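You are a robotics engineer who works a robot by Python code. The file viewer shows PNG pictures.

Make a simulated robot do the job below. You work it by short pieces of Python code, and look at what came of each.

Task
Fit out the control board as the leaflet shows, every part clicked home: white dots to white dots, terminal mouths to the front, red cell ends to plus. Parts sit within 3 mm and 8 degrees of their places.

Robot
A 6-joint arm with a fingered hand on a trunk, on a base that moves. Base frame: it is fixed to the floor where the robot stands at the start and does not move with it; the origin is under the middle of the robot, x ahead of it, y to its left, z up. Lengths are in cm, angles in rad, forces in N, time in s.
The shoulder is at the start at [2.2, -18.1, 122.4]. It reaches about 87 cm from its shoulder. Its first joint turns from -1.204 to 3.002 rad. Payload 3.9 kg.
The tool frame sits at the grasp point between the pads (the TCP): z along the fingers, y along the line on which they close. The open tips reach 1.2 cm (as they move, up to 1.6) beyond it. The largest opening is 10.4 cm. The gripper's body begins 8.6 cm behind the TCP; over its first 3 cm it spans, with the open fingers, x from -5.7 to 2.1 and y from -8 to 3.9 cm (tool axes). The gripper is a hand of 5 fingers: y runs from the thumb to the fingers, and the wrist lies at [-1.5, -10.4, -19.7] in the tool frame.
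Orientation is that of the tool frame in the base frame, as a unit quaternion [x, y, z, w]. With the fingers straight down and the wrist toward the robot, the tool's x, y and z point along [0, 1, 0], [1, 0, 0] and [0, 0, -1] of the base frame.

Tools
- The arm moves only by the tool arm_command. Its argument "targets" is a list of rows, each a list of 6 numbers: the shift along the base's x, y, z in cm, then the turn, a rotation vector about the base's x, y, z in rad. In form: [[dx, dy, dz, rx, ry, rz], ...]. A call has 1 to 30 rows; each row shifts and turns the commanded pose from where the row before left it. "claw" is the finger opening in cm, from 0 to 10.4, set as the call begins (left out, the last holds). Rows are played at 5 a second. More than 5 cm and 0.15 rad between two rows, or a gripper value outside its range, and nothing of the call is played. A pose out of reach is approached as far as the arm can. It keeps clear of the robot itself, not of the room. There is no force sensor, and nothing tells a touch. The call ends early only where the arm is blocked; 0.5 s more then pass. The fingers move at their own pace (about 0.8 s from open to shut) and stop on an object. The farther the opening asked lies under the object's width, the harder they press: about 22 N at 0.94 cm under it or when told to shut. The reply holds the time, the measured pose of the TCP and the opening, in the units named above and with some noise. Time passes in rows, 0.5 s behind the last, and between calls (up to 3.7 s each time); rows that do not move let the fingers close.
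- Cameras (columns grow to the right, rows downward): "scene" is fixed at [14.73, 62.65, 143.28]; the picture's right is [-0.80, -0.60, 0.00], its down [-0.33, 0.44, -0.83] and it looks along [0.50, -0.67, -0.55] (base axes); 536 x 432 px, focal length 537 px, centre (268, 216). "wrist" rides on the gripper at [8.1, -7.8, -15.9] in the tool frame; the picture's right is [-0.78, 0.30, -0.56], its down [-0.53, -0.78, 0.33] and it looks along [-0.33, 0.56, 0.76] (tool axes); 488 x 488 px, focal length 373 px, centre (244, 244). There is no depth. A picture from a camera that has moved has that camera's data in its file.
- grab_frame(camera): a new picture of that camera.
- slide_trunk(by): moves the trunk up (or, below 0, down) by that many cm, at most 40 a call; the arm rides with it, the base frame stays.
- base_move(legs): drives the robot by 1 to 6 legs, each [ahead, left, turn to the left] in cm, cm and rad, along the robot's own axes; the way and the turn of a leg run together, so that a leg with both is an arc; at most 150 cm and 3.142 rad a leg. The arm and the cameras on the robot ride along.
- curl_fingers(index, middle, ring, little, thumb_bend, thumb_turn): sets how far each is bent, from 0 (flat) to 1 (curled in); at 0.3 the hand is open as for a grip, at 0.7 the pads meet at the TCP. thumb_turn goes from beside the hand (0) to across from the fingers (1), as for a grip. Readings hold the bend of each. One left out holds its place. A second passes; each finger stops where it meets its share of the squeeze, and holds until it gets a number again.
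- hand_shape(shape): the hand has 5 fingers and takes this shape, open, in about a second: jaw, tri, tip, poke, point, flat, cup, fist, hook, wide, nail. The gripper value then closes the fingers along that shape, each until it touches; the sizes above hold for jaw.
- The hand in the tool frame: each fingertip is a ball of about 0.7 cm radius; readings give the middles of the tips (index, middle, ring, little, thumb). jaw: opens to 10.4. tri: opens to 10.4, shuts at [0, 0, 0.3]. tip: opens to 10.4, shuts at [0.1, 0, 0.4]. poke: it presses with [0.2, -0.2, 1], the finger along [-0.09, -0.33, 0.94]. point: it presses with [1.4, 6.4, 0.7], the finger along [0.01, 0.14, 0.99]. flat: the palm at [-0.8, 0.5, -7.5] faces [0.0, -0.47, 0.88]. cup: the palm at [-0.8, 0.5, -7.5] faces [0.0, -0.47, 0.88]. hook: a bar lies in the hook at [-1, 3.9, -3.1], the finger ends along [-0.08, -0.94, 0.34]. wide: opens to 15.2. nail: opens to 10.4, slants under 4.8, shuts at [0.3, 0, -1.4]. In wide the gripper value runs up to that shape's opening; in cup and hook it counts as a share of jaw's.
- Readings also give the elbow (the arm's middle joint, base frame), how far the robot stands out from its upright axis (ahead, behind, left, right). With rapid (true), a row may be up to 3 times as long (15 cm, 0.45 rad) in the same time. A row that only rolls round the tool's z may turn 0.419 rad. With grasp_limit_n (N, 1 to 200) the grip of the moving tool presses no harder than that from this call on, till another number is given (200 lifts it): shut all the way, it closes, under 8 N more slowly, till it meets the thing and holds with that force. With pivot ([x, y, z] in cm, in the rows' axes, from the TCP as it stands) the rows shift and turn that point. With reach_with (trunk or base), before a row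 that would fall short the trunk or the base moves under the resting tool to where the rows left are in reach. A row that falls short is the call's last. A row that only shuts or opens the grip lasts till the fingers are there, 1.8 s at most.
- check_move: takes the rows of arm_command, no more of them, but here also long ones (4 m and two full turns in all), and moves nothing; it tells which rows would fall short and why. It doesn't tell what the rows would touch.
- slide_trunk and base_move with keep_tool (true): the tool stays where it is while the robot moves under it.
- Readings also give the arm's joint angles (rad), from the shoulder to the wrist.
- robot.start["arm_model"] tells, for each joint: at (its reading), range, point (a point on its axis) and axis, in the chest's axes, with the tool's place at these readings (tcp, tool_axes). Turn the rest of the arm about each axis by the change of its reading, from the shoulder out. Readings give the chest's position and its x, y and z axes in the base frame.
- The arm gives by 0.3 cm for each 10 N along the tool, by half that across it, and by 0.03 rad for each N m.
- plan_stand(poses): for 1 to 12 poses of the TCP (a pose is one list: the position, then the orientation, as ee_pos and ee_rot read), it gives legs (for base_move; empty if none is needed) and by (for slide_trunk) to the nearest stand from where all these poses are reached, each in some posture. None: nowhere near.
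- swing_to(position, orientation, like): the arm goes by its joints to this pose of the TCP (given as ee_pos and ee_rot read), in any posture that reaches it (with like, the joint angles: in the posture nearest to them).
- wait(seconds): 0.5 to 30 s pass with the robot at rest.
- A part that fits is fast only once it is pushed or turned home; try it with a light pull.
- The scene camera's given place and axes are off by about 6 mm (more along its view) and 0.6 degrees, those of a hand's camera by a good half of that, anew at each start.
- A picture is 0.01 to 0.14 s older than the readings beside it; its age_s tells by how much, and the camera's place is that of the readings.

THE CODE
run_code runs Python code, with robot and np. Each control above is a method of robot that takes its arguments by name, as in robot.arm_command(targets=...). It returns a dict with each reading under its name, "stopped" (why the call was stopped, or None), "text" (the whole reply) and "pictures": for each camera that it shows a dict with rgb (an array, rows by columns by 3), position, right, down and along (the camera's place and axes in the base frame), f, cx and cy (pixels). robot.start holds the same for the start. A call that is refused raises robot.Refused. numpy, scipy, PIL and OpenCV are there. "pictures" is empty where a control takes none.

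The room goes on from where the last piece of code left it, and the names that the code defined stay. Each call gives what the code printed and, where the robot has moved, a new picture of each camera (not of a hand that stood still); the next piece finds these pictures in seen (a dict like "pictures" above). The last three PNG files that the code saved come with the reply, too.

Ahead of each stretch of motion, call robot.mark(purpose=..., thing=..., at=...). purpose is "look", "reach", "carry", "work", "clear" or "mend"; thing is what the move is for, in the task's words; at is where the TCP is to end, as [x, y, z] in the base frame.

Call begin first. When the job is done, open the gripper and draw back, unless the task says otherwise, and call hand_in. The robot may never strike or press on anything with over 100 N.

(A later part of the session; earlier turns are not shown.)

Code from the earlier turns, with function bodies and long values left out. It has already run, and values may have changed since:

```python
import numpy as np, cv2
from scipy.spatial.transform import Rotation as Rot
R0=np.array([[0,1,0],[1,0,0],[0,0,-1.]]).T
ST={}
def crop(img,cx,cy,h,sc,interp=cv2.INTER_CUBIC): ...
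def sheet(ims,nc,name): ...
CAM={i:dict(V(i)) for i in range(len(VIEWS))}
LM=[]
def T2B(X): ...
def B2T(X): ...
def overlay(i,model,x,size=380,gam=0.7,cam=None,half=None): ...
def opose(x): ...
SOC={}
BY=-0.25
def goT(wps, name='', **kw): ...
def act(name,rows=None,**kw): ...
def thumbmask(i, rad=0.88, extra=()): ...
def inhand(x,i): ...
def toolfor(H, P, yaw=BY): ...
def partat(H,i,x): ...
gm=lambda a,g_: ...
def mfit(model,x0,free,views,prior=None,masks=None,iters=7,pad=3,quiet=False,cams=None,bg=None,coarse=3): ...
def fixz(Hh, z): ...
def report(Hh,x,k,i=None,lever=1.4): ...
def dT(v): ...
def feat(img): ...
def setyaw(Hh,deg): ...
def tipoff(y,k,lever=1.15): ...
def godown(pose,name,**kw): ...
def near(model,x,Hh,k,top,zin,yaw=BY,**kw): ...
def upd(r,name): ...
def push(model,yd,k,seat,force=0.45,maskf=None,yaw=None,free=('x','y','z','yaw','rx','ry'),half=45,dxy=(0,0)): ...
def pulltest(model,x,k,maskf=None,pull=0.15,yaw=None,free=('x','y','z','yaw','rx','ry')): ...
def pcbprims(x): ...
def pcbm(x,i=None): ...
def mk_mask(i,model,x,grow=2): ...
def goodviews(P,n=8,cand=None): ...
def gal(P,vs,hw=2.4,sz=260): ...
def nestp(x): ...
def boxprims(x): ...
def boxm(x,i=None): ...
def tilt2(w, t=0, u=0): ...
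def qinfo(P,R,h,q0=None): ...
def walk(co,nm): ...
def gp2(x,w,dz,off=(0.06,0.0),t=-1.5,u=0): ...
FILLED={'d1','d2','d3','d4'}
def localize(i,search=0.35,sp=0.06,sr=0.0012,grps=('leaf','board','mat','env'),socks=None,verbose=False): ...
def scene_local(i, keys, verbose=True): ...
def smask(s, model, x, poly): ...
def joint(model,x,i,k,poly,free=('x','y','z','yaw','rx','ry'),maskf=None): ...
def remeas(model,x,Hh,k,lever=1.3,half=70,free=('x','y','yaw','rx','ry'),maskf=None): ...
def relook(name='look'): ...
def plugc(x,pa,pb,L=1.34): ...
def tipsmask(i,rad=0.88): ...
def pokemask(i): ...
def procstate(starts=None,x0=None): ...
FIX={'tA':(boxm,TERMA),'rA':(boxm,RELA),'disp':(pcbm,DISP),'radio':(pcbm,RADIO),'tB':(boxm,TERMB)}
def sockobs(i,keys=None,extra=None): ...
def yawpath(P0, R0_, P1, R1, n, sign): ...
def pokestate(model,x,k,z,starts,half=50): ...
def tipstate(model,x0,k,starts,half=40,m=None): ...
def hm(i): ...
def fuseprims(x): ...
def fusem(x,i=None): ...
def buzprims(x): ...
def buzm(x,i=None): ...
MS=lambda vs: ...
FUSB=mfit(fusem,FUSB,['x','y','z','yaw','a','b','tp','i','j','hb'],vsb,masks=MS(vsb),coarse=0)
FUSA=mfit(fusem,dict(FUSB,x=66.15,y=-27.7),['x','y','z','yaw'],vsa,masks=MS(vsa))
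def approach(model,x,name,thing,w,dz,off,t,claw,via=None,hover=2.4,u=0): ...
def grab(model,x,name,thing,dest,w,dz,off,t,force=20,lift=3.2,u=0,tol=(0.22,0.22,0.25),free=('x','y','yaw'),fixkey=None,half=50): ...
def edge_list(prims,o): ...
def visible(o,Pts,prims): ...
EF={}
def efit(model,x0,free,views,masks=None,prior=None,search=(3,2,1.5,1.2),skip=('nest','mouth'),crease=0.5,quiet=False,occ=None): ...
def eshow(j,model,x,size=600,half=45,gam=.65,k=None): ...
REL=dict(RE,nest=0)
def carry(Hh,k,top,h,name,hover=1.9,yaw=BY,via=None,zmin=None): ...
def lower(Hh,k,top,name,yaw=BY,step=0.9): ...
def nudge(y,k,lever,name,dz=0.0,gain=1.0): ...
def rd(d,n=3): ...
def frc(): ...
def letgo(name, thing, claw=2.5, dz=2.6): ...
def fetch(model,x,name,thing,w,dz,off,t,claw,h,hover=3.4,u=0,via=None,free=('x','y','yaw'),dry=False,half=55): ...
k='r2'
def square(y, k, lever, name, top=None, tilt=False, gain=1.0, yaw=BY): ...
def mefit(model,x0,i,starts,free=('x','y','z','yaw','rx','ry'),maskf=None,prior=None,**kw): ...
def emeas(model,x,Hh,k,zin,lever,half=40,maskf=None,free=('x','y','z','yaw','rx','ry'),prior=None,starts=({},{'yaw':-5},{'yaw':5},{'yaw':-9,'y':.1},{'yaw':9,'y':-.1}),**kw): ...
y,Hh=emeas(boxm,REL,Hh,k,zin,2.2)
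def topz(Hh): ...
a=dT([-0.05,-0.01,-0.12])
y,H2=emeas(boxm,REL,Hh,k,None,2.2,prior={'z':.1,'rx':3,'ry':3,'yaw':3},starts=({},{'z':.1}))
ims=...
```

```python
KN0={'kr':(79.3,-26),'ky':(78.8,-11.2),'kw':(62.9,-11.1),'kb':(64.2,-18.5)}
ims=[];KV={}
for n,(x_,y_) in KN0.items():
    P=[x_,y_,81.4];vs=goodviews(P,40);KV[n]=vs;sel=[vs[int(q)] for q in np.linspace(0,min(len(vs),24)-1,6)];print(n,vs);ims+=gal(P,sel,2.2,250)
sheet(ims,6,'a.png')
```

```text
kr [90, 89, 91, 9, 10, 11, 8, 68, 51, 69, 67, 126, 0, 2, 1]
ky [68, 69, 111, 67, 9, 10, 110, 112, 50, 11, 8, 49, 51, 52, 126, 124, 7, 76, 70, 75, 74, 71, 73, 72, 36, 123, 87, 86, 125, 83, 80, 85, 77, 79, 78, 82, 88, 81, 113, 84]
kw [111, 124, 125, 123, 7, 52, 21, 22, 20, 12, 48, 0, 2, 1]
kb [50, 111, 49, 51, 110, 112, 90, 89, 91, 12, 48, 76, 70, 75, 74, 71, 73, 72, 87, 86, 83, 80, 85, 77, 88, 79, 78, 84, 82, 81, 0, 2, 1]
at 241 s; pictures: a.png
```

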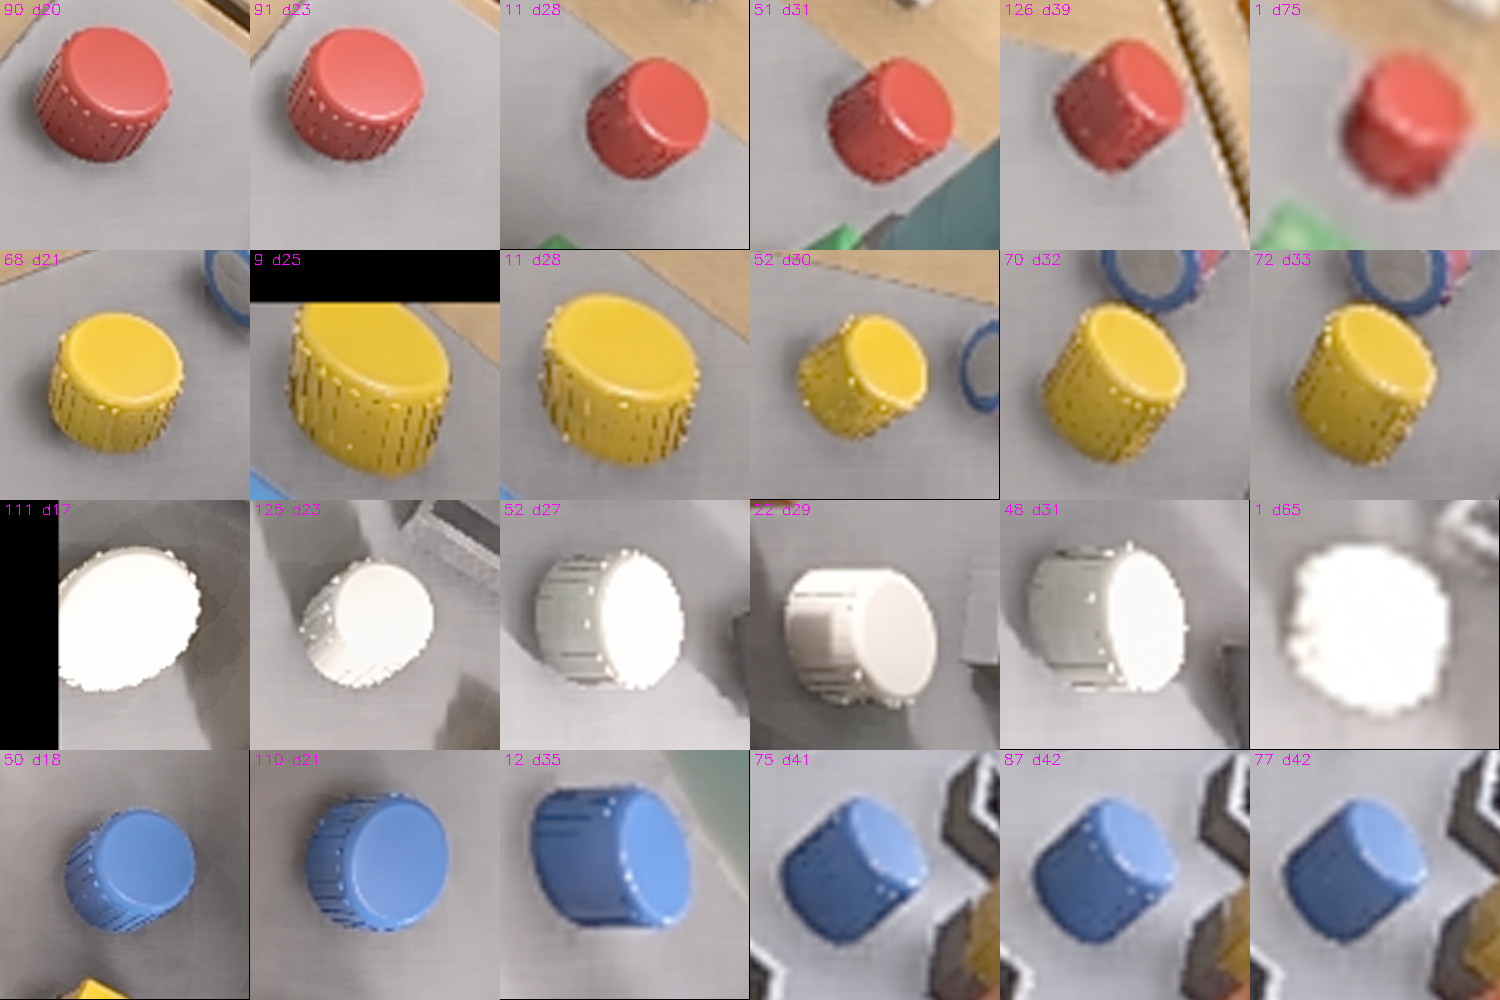

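```python
def knobprims(x):
    ch=x.get('ch',0.1)
    return [('cyl',(0,0),x['r'],-x['hb'],-ch,2,'body',8),('cyl',(0,0),x['r']-ch,-ch,0,2,'cap',1)]
def knobm(x,i=None):return (*opose(x),knobprims(x))
KVs={'kr':[90,89,91,11,68,51,69,126],'ky':[68,69,111,67,110,112,50,52,124,70,123],'kw':[124,125,123,52,21,22,20,48],'kb':[50,111,49,51,110,112,90,89,91,12,48]}
KN={};ims=[]
for n,(x_,y_) in KN0.items():
    x=dict(x=x_,y=y_,z=82.0,yaw=0,rx=0,ry=0,r=1.0,hb=1.55,ch=0.1)
    x=efit(knobm,x,['x','y','z'],KVs[n],search=(8,6,4,3),skip=('cap',),crease=.3)
    x=efit(knobm,x,['x','y','z','r','hb'],KVs[n],search=(3,2,1.5,1.2),skip=('cap',),crease=.3);KN[n]=x
    ims+=[eshow(j,knobm,x,300,2.0*373/np.linalg.norm(CAM[j]['position']-T2B([x_,y_,81.5]))) for j in (KVs[n][0],KVs[n][2],KVs[n][3],KVs[n][5],KVs[n][-1])]
sheet(ims,5,'a.png')
```

```text
E: x=79.890(0.00) y=-26.516(0.01) z=82.073(0.01) cost 3.27 n 350
  E: x=79.824(0.00) y=-26.384(0.01) z=81.979(0.01) r=0.903(0.00) hb=1.400(0.02) cost 0.37 n 344
  E: x=78.965(0.01) y=-11.201(0.00) z=82.015(0.01) cost 3.50 n 474
  E: x=78.846(0.00) y=-11.118(0.00) z=81.881(0.01) r=0.901(0.00) hb=1.373(0.01) cost 0.20 n 484
  E: x=63.028(0.01) y=-10.997(0.01) z=81.831(0.01) cost 3.65 n 364
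  E: x=63.000(0.00) y=-11.026(0.00) z=81.897(0.01) r=0.927(0.00) hb=1.425(0.02) cost 0.38 n 338
  E: x=64.506(0.00) y=-18.666(0.00) z=82.007(0.01) cost 3.41 n 441
  E: x=64.431(0.00) y=-18.610(0.00) z=81.841(0.01) r=0.923(0.00) hb=1.367(0.02) cost 0.37 n 446
at 241 s; pictures: a.png
```

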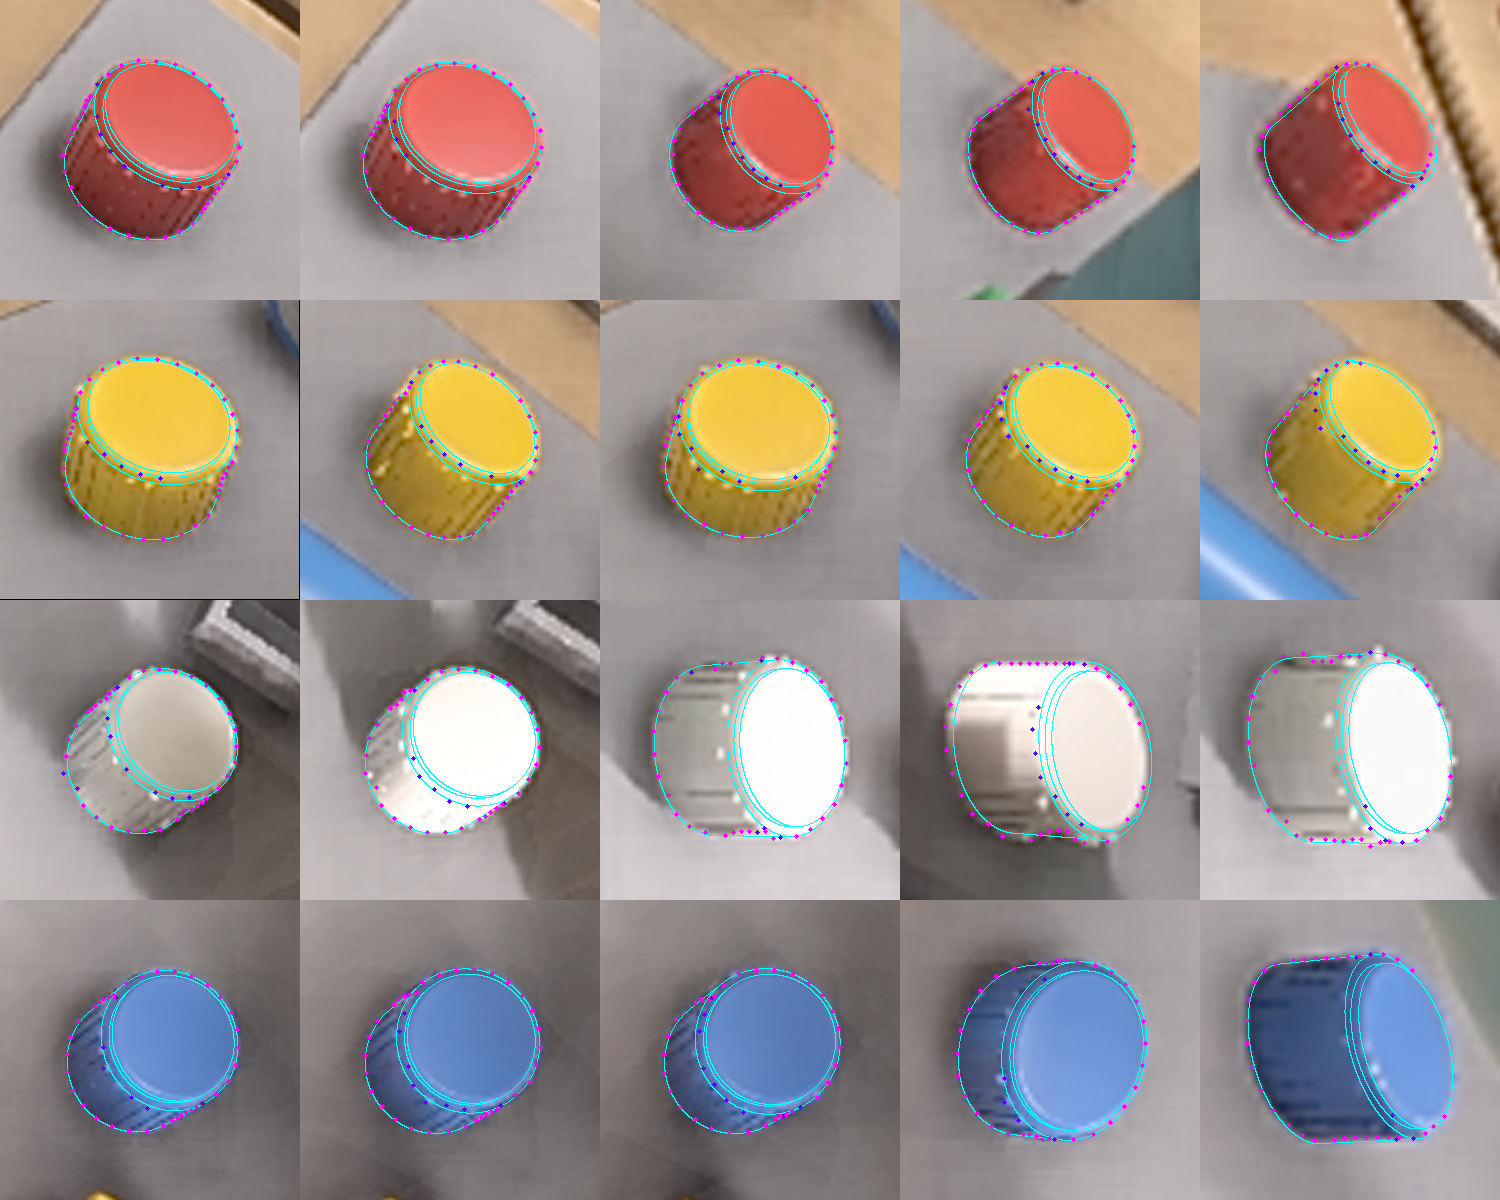

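```python
for n in KN:KN[n].update(r=0.91,hb=1.39)
FUSB['z']=82.54;FUSA['z']=82.52
yb=fetch(fusem,FUSB,'fB','fuse',0,-0.12,(0.08,0.22),-3,1.45,27,hover=3.5)
i=ST['i'];yb=efit(fusem,dict(yb),['x','y','yaw'],[i],masks={i:tipsmask(i)})
sheet([eshow(i,fusem,yb,700,50)],1,'a.png')
```

```text
rows 6 sig 0.28 lim 0.59 body 0.17 maxstep 0.13 end [-0.492  0.755  1.877  0.147 -0.772  0.862]
  pre [69.45  15.315 85.908] grasp ([-0.43, 0.64, 1.76, 0.13, -0.72, 0.75], 'lim 0.72 (j0)', 'body 0.60', 'sig 0.34')
  loc [0, 19, 0, 0] med 0.11 out 0 [ 0.009 -0.007  0.019] [-0.9  0.6 -1. ]
to fB #133 t 242.9 T-tcp [69.478 15.079 85.956] err [ 0.057 -0.209  0.244] rot [ 1.4  -2.86 37.27] w 1.32 idx [0.11 1.39 0.36] th [-0.03 -1.41  0.27] stop None
  loc [29, 0, 0, 4] med 0.09 out 2 [-0.033 -0.014 -0.017] [-0.4  0.3  0.2]
turn #134 t 245.2 T-tcp [ 61.178 -19.624  85.902] err [-0.631  0.236  0.19 ] rot [ 0.43 -3.17 -0.25] w 1.36 idx [0.11 1.39 0.36] th [-0.03 -1.41  0.27] stop None
  base [13.19, 11.45, 0.464]
x=61.557 y=-19.394 yaw=-0.483 rms 7.8 [134]
  E: x=61.553(0.01) y=-19.388(0.01) yaw=-0.789(0.72) cost 0.36 n 91
at 245 s; pictures: scene, wrist, a.png
```

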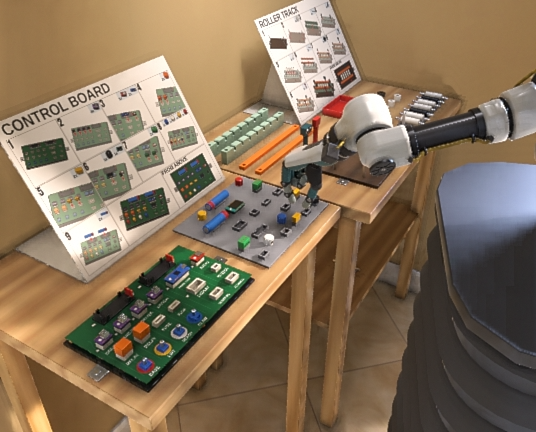

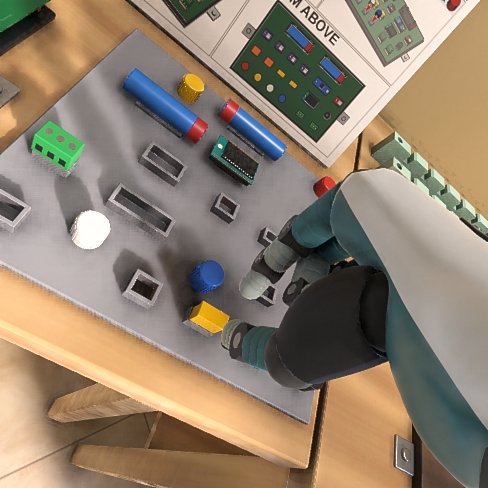

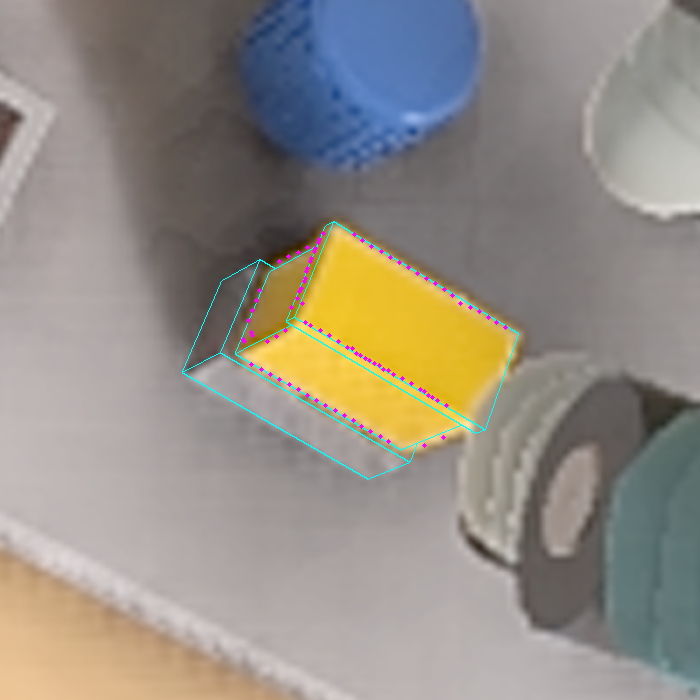

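```python
FUSB.update(x=61.553,y=-19.39,yaw=-0.7)
GP=gp2(FUSB,-0.7,-0.12,off=(0.08,0.22),t=-3)
goT([(GP[0]+[0,0,2.3],GP[1]),(GP[0]+[0,0,1.2],GP[1])],'above fB',step=1.3,extra=1)
i=ST['i'];yb=efit(fusem,dict(FUSB),['x','y','yaw'],[i],masks={i:tipsmask(i)})
print(GP[0],inhand(yb,i)[0])
sheet([eshow(i,fusem,yb,700,50),eshow('S%d'%i,fusem,yb,700,22)],2,'a.png')
```

```text
loc [21, 0, 0, 4] med 0.11 out 2 [ 0.032 -0.    -0.038] [-0.6  0.1  1. ]
above fB #135 t 246.4 T-tcp [ 61.275 -19.465  83.653] err [-0.14  -0.198  0.288] rot [-0.22 -2.96 -0.65] w 1.36 idx [0.11 1.39 0.36] th [-0.03 -1.41  0.27] stop None
  E: x=61.535(0.01) y=-19.375(0.01) yaw=-1.762(0.80) cost 0.43 n 84
[ 61.332 -19.467  82.408] [0.097 0.201 1.124]
at 246 s; pictures: scene, wrist, a.png
```

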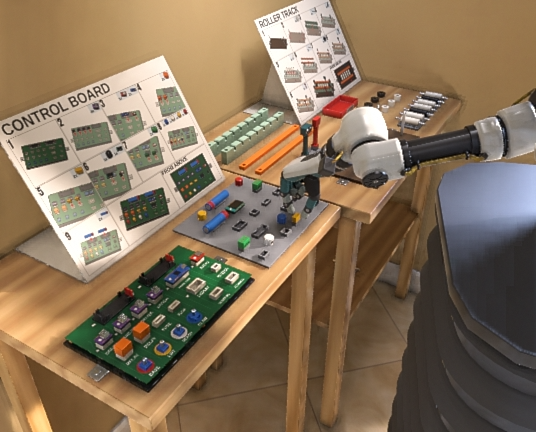

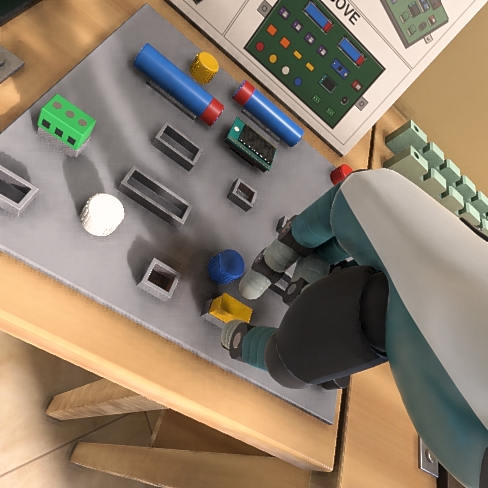

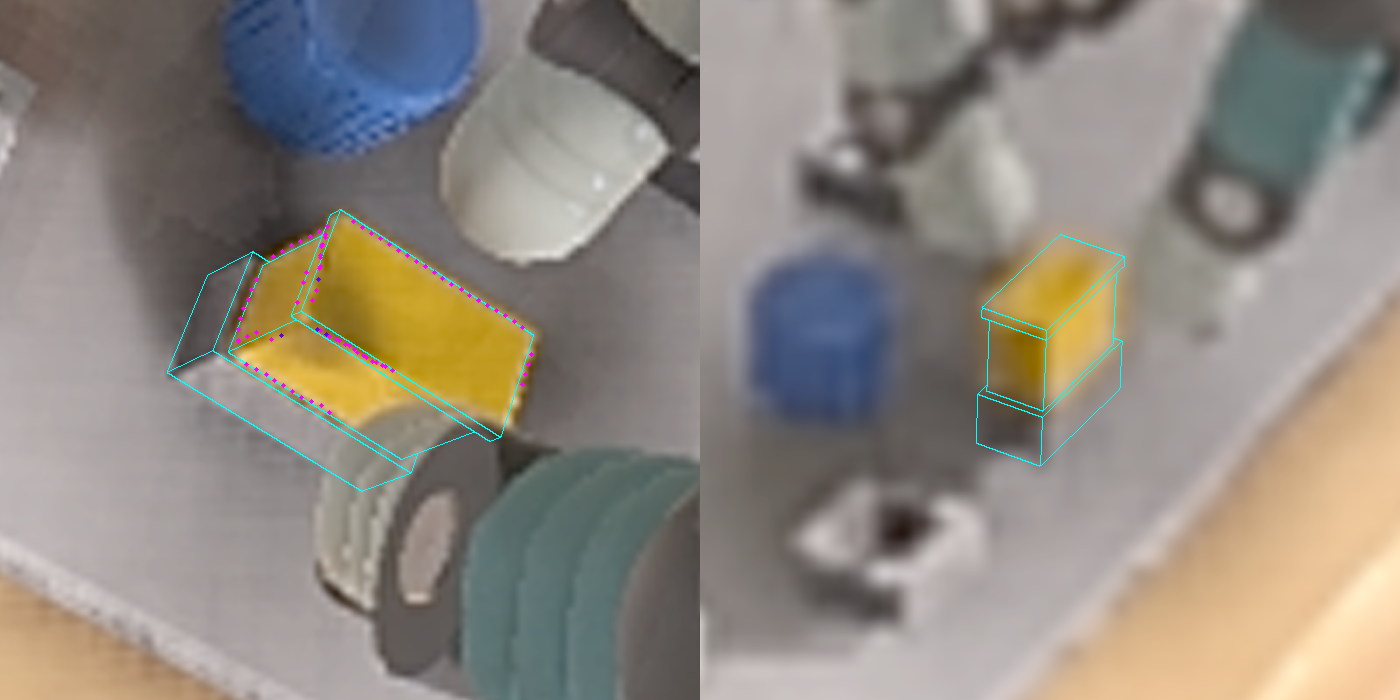

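```python
def grab2(model,x,name,thing,dest,w,dz,off,t,force=14,lift=3.2,u=0,tol=(0.2,0.2,0.2),free=('x','y','yaw'),fixkey=None,half=45,starts=({},{'yaw':-5},{'yaw':5},{'ry':4,'x':.1},{'ry':-4,'x':-.1}),**kw):
    GP=gp2(x,w,dz,off=off,t=t,u=u);d0=B2T(ST['p'])[2]-GP[0][2]
    goT([(GP[0]+[0,0,d0*.6],GP[1]),GP],'at '+name,step=1.1,extra=1)
    i=ST['i'];y=efit(model,x,list(free),[i],masks={i:tipsmask(i)},prior={'x':.05,'y':.05,'yaw':1.5},**kw)
    want=GP[1].T@(T2B([x['x'],x['y'],x['z']])-T2B(GP[0]));got,Rh=inhand(y,i);d=got-want;print('  grasp error in tool axes',d,'got',got)
    if (np.abs(d)>tol).any():
        v=ST['R']@d;robot.arm_command(targets=[[float(a) for a in v]+[0.,0,0],[0.]*6]);ST['cp']=ST['cp']+v;print('  corrected');got=want
    robot.mark(purpose='carry',thing=thing,at=T2B(dest).tolist());FIX.pop(fixkey or name,None)
    for L in LM:
        if L['grp']=='mat' and L['name']==(fixkey or name):L['gone']=True
    act('lift '+name,[[0.]*6,[0,0,.1*lift,0,0,0],[0,0,.35*lift,0,0,0],[0,0,.55*lift,0,0,0]],claw=0.0,grasp_limit_n=force)
    i=ST['i'];x0=partat((got,Rh),i,dict(y,nest=0));fr=[q for q in('x','y','z','yaw','rx','ry') if q!='yaw' or 'yaw' in free]
    y=mefit(model,x0,i,starts,fr,prior={'z':.04,'rx':4,'ry':4,'yaw':5},search=(4,3,2,1.5,1.2),**kw)
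    Hn=inhand(y,i);print('  in hand',Hn[0],np.degrees(Rot.from_matrix(R0@Hn[1]).as_rotvec()))
    sheet([eshow(i,model,y,700,half),eshow('S%d'%i,model,y,700,half*.36)],2,'a.png');return Hn,got
Hh,got=grab2(fusem,FUSB,'fB','fuse',[SOC['f1']['x'],SOC['f1']['y'],83.8],-0.7,-0.12,(0.08,0.14),-3,force=14,lift=3.4)
```

```text
loc [19, 0, 0, 4] med 0.13 out 2 [-0.101  0.035 -0.021] [-0.1  0.3  0.8]
at fB #136 t 247.3 T-tcp [ 61.513 -19.47   82.366] err [-0.039 -0.199  0.242] rot [ 0.25 -2.8  -0.65] w 1.36 idx [0.11 1.39 0.36] th [-0.03 -1.41  0.27] stop None
  E: x=61.552(0.01) y=-19.382(0.01) yaw=-1.076(0.62) cost 0.35 n 72
  grasp error in tool axes [ 0.01  -0.099 -0.051] got [ 0.09   0.047 -0.171]
  loc [28, 0, 1, 4] med 0.11 out 3 [ 0.038 -0.017 -0.027] [ 0.7  0.3 -0.5]
lift fB #137 t 248.9 T-tcp [ 61.487 -19.453  85.774] err [-0.065 -0.183  0.249] rot [ 0.18 -2.82 -0.65] w 0.57 idx [0.05 0.87 0.43] th [-0.15 -0.89  0.12] stop None
  starts [(np.float64(0.3), np.float64(5.3), np.float64(4.6), np.float64(-1.7)), (np.float64(0.34), np.float64(5.1), np.float64(4.6), np.float64(-1.6)), (np.float64(0.36), np.float64(5.2), np.float64(4.6), np.float64(-2.0)), (np.float64(0.37), np.float64(5.0), np.float64(4.6), np.float64(-1.3)), (np.float64(0.45), np.float64(5.0), np.float64(4.6), np.float64(-1.6))]
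  in hand [-0.014  0.177 -0.167] [4.643 1.323 5.9  ]
at 249 s; pictures: scene, wrist, a.png
```

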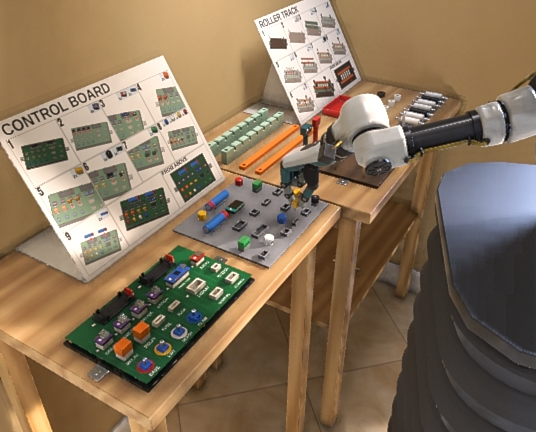

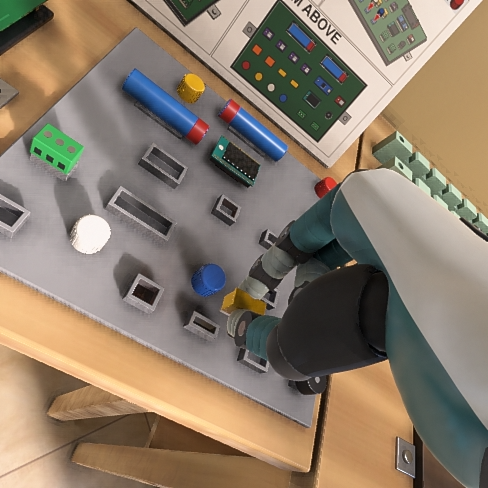

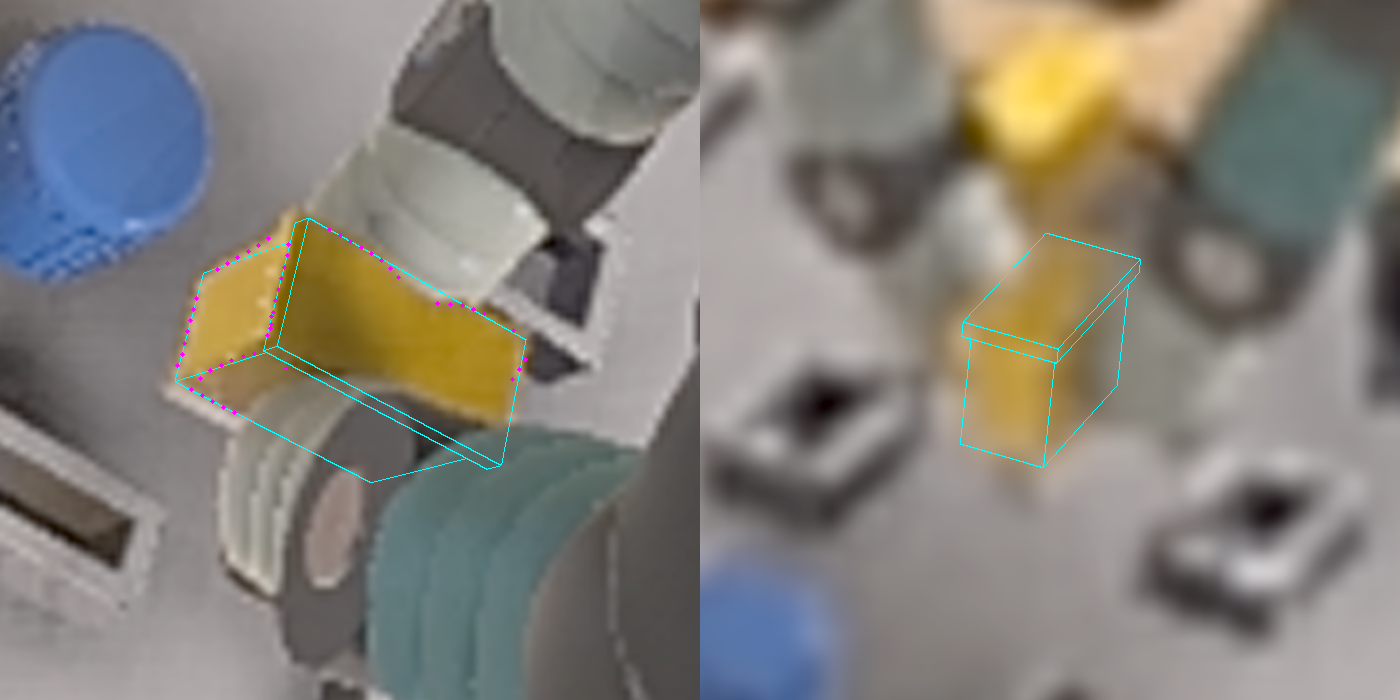

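```python
FUS=dict(FUSB,nest=0,plug=1,pa=0.125,pb=0.66,pl=0.78)
i=ST['i'];x0=partat(Hh,i,FUS)
y=mefit(fusem,x0,i,({},{'rx':-4},{'rx':-4,'ry':3},{'ry':3},{'ry':-3}),prior={'z':.04,'rx':4,'ry':4,'yaw':5},search=(3,2,1.5,1.2))
Hn=inhand(y,i);print(Hn[0],np.degrees(Rot.from_matrix(R0@Hn[1]).as_rotvec()))
sheet([eshow(i,fusem,y,800,36),gm(crop(CAM[i]['rgb'],240,310,36,800/72),.65)],2,'a.png')
```

```text
starts [(np.float64(0.32), np.float64(5.9), np.float64(4.7), np.float64(-4.1)), (np.float64(0.33), np.float64(5.0), np.float64(4.8), np.float64(0.3)), (np.float64(0.33), np.float64(5.9), np.float64(4.7), np.float64(-4.1)), (np.float64(0.35), np.float64(4.9), np.float64(4.7), np.float64(0.3)), (np.float64(0.35), np.float64(5.9), np.float64(4.6), np.float64(-4.1))]
[-0.015  0.164 -0.169] [ 4.889 -1.016  6.604]
at 249 s; pictures: a.png
```

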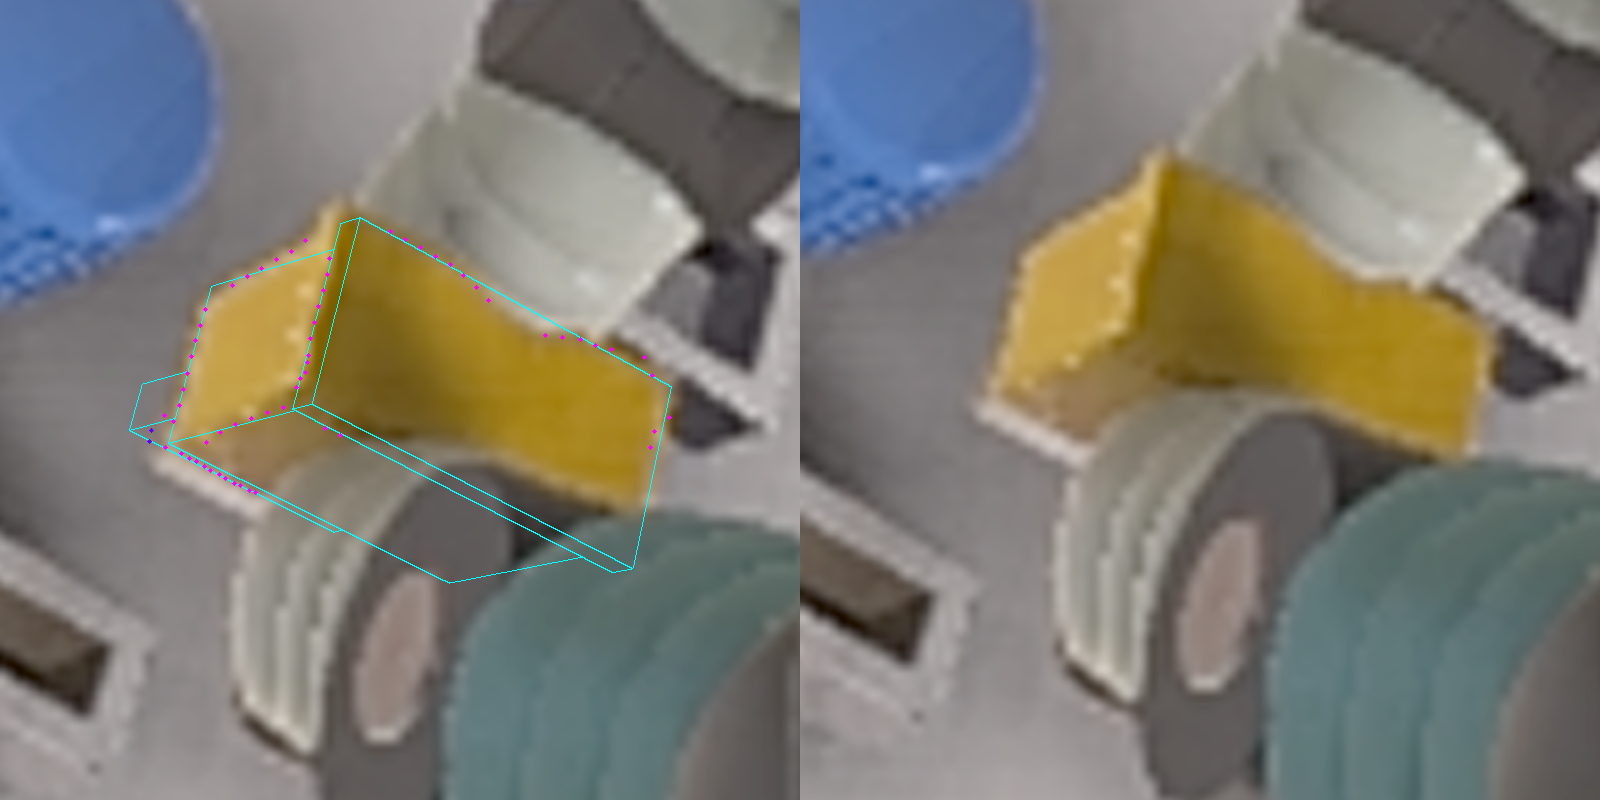

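```python
x0=dict(y);ims=[]
for s in ({'ry':7,'rx':2,'x':x0['x']+.12},{'ry':10,'rx':0,'x':x0['x']+.15,'y':x0['y']+.05},{'ry':5,'rx':1,'x':x0['x']+.1,'y':x0['y']+.07}):
    y=efit(fusem,dict(x0,**s),['x','y','z','yaw','rx','ry'],[i],masks={i:thumbmask(i)},prior={'z':.04,'rx':4,'ry':4,'yaw':5},search=(1.5,1.2,1.2,1.0))
    ims.append(eshow(i,fusem,y,700,30))
y2=mfit(fusem,y,['x','y','z','yaw','rx','ry'],[i],masks={i:tipsmask(i,.85)},prior={'z':.04});ims.append(overlay(i,fusem,y2,700,.65,half=30))
sheet(ims,2,'a.png')
```

```text
E: x=61.675(0.03) y=-19.471(0.02) z=85.944(0.04) yaw=5.065(0.94) rx=4.732(0.69) ry=0.494(0.56) cost 0.31 n 62
  E: x=61.683(0.03) y=-19.464(0.02) z=85.947(0.04) yaw=3.161(1.45) rx=4.534(0.78) ry=8.686(1.41) cost 0.32 n 55
  E: x=61.670(0.03) y=-19.415(0.02) z=85.945(0.04) yaw=3.410(1.00) rx=0.859(0.93) ry=0.550(0.53) cost 0.30 n 64
x=61.697 y=-19.428 z=85.928 yaw=4.509 rx=1.055 ry=0.113 rms 8.9 [137]
at 249 s; pictures: a.png
```

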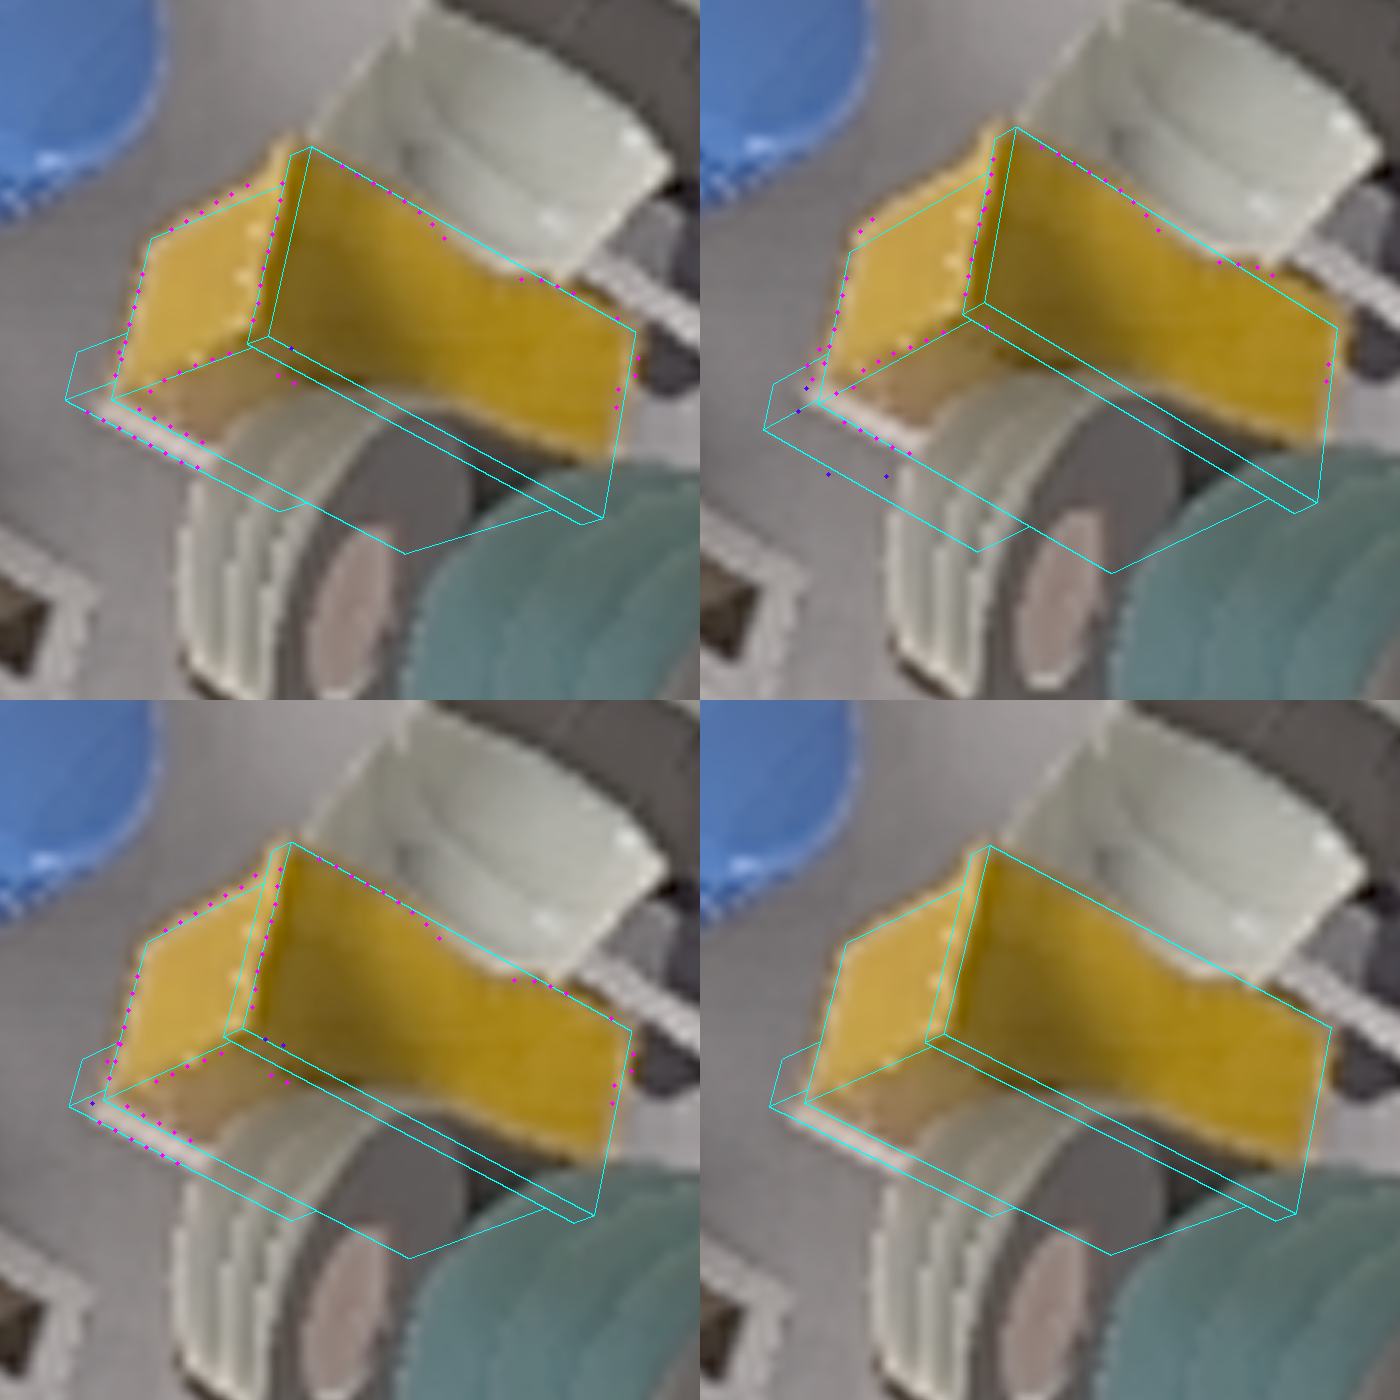

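```python
zin=-0.16;Hh=fixz(inhand(y2,i),zin);k='f1';print(Hh[0])
def fmeas(model,x,Hh,k,zin,lever,half=36,starts=({},{'yaw':-6},{'yaw':6}),free=('x','y','z','yaw','rx','ry'),zp=.04,**kw):
    # edge fit for the basin, then the region fit
    i=ST['i'];x0=partat(Hh,i,x);out=[]
    for s in starts:
        xs=dict(x0,**{q:x0[q]+v for q,v in s.items()})
        for pre_ in (0,1):
            y=efit(model,xs,[q for q in('x','y','yaw') if q in free],[i],masks={i:thumbmask(i)},quiet=True,**kw) if pre_ else xs
            y=mfit(model,y,list(free),[i],masks={i:tipsmask(i,.85)},prior={'z':zp,'rx':3,'ry':3},quiet=True);out.append(y)
    out.sort(key=lambda a:a['rms']);print('  ',[(round(float(q['rms']),1),round(float(q['yaw']),1),round(float(q['rx']),1),round(float(q['ry']),1)) for q in out]);y=out[0]
    Hn=inhand(y,i);print('  in hand',Hn[0],np.degrees(Rot.from_matrix(R0@Hn[1]).as_rotvec()))
    Hn=fixz(Hn,zin) if zin is not None else Hn;y=report(Hn,x,k,lever=lever);scene_local(i,[q for q in('disp','t1','t2','f2','f1','r2','buzz') if q not in FILLED and q!=k],False)
    kk=k if 'a' in SOC[k] else None;EF['ob']=[]
    sheet([eshow(i,model,y,700,half,k=kk),eshow('S%d'%i,model,y,700,half*.36,k=kk)],2,'a.png');return y,Hn
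Pn=toolfor(Hh,[SOC[k]['x'],SOC[k]['y'],84.5]);print([(h,qinfo(*Pn,h)) for h in(55,58,61)])
carry(Hh,k,84.55,59,'fB',hover=1.6)
y,Hh=fmeas(fusem,FUS,Hh,k,zin,2.0)
```

```text
[ 0.037  0.208 -0.16 ]
[(55, ([-0.07, 0.09, 1.7, -0.51, -1.25, 1.04], 'lim 0.49 (j1)', 'body 0.07', 'sig 0.43')), (58, ([-0.12, 0.14, 1.73, -0.48, -1.27, 1.1], 'lim 0.55 (j1)', 'body 0.13', 'sig 0.43')), (61, ([-0.17, 0.2, 1.77, -0.44, -1.3, 1.17], 'lim 0.61 (j1)', 'body 0.18', 'sig 0.42'))]
rows 6 sig 0.28 lim 0.57 body 0.15 maxstep 0.14 end [-0.134  0.173  1.795 -0.45  -1.331  1.102]
  pre [ 61.77  -11.928  85.98 ] ([-0.14, 0.16, 1.74, -0.46, -1.28, 1.12], 'lim 0.57 (j1)', 'body 0.15', 'sig 0.43')
  loc [11, 0, 1, 5] med 0.13 out 3 [ 0.076 -0.029  0.019] [-0.2  0.4 -0.6]
carry fB #138 t 250.5 T-tcp [ 61.945 -11.907  86.094] err [ 0.111 -0.162  0.363] rot [ -1.93  -3.05 -37.99] w 0.56 idx [0.05 0.87 0.43] th [ 0.04 -0.88  0.26] stop None
  loc [23, 18, 0, 0] med 0.07 out 0 [ 0.106 -0.006  0.03 ] [-1.2 -1.1 -1.6]
turn #139 t 252.3 T-tcp [66.338 16.862 86.081] err [0.415 0.169 0.35 ] rot [-1.06 -3.48 -5.73] w 0.57 idx [0.05 0.87 0.43] th [ 0.04 -0.88  0.26] stop None
  base [12.95, 11.51, 1.02]
   [(11.5, -3.8, 0.9, 2.0), (11.6, -3.5, 1.2, 1.9), (11.6, -3.8, 1.3, 1.9), (11.6, -4.1, 1.1, 1.7), (11.6, -3.6, 1.2, 2.0), (11.6, -3.5, 1.2, 1.9)]
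  in hand [ 0.053  0.232 -0.153] [1.792 5.506 1.908]
  part at 66.561 16.899 86.253  tip off 0.160 -0.010  rx 0.9 ry 2.0 yaw -3.8
at 252 s; pictures: scene, wrist, a.png
```

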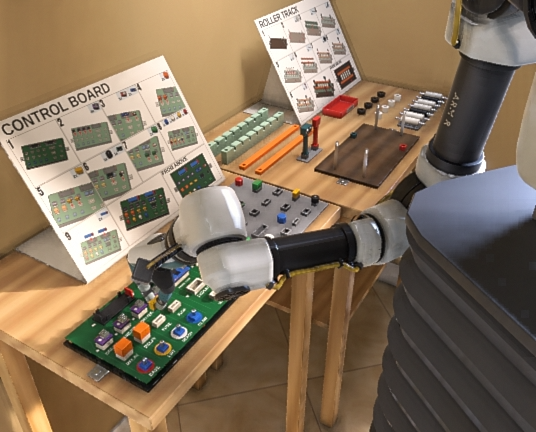

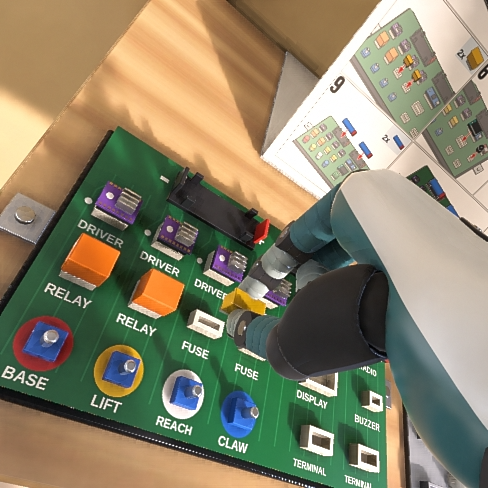

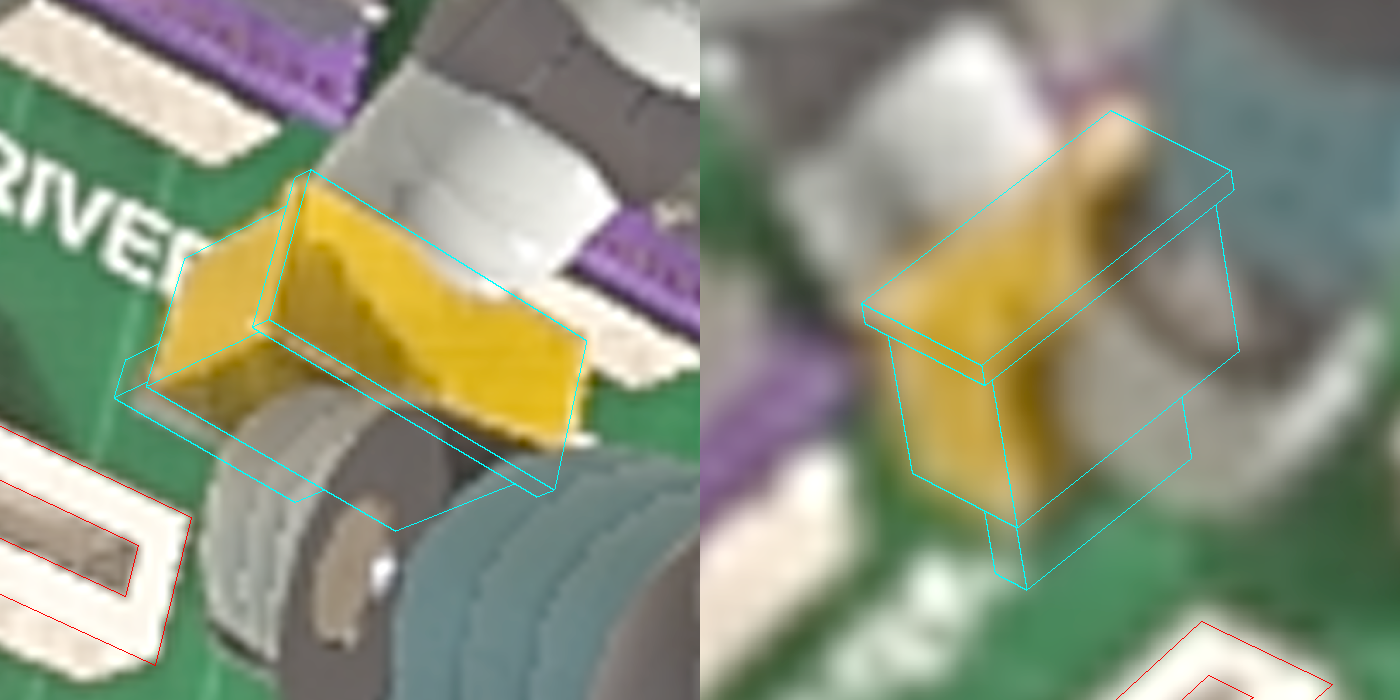

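```python
i=ST['i'];ims=[]
ya=mfit(fusem,dict(y,plug=0),['x','y','z','yaw','rx','ry'],[i],masks={i:tipsmask(i,.85)},prior={'z':.04});print(tipoff(ya,k,2.0))
yb=mfit(fusem,dict(y,pa=.05,pb=.62),['x','y','z','yaw','rx','ry'],[i],masks={i:tipsmask(i,.85)},prior={'z':.04});print(tipoff(yb,k,2.0))
yc=mfit(fusem,dict(y),['x','y','z','yaw','rx','ry','pa','pb','pl'],[i],masks={i:tipsmask(i,.85)},prior={'z':.04,'pl':.05});print(tipoff(yc,k,2.0))
sheet([overlay(i,fusem,q,700,.65,half=28) for q in(ya,yb,yc)]+[gm(crop(CAM[i]['rgb'],228,310,16,700/32),.65)],2,'a.png')
sheet([gm(crop(CAM[i]['rgb'],470,58,18,16),.9),gm(crop(CAM[i]['rgb'],410,68,22,13),.9)],2,'b.png')
```

```text
x=66.566 y=16.884 z=86.249 yaw=-1.986 rx=2.965 ry=2.057 rms 13.1 [139]
[0.164 0.045]
x=66.572 y=16.913 z=86.268 yaw=-4.750 rx=0.664 ry=4.282 rms 11.7 [139]
[0.091 0.004]
x=66.561 y=16.883 z=86.252 yaw=-3.056 rx=2.141 ry=1.833 pa=0.132 pb=0.553 pl=0.784 rms 11.4 [139]
[0.167 0.017]
at 252 s; pictures: a.png, b.png
```

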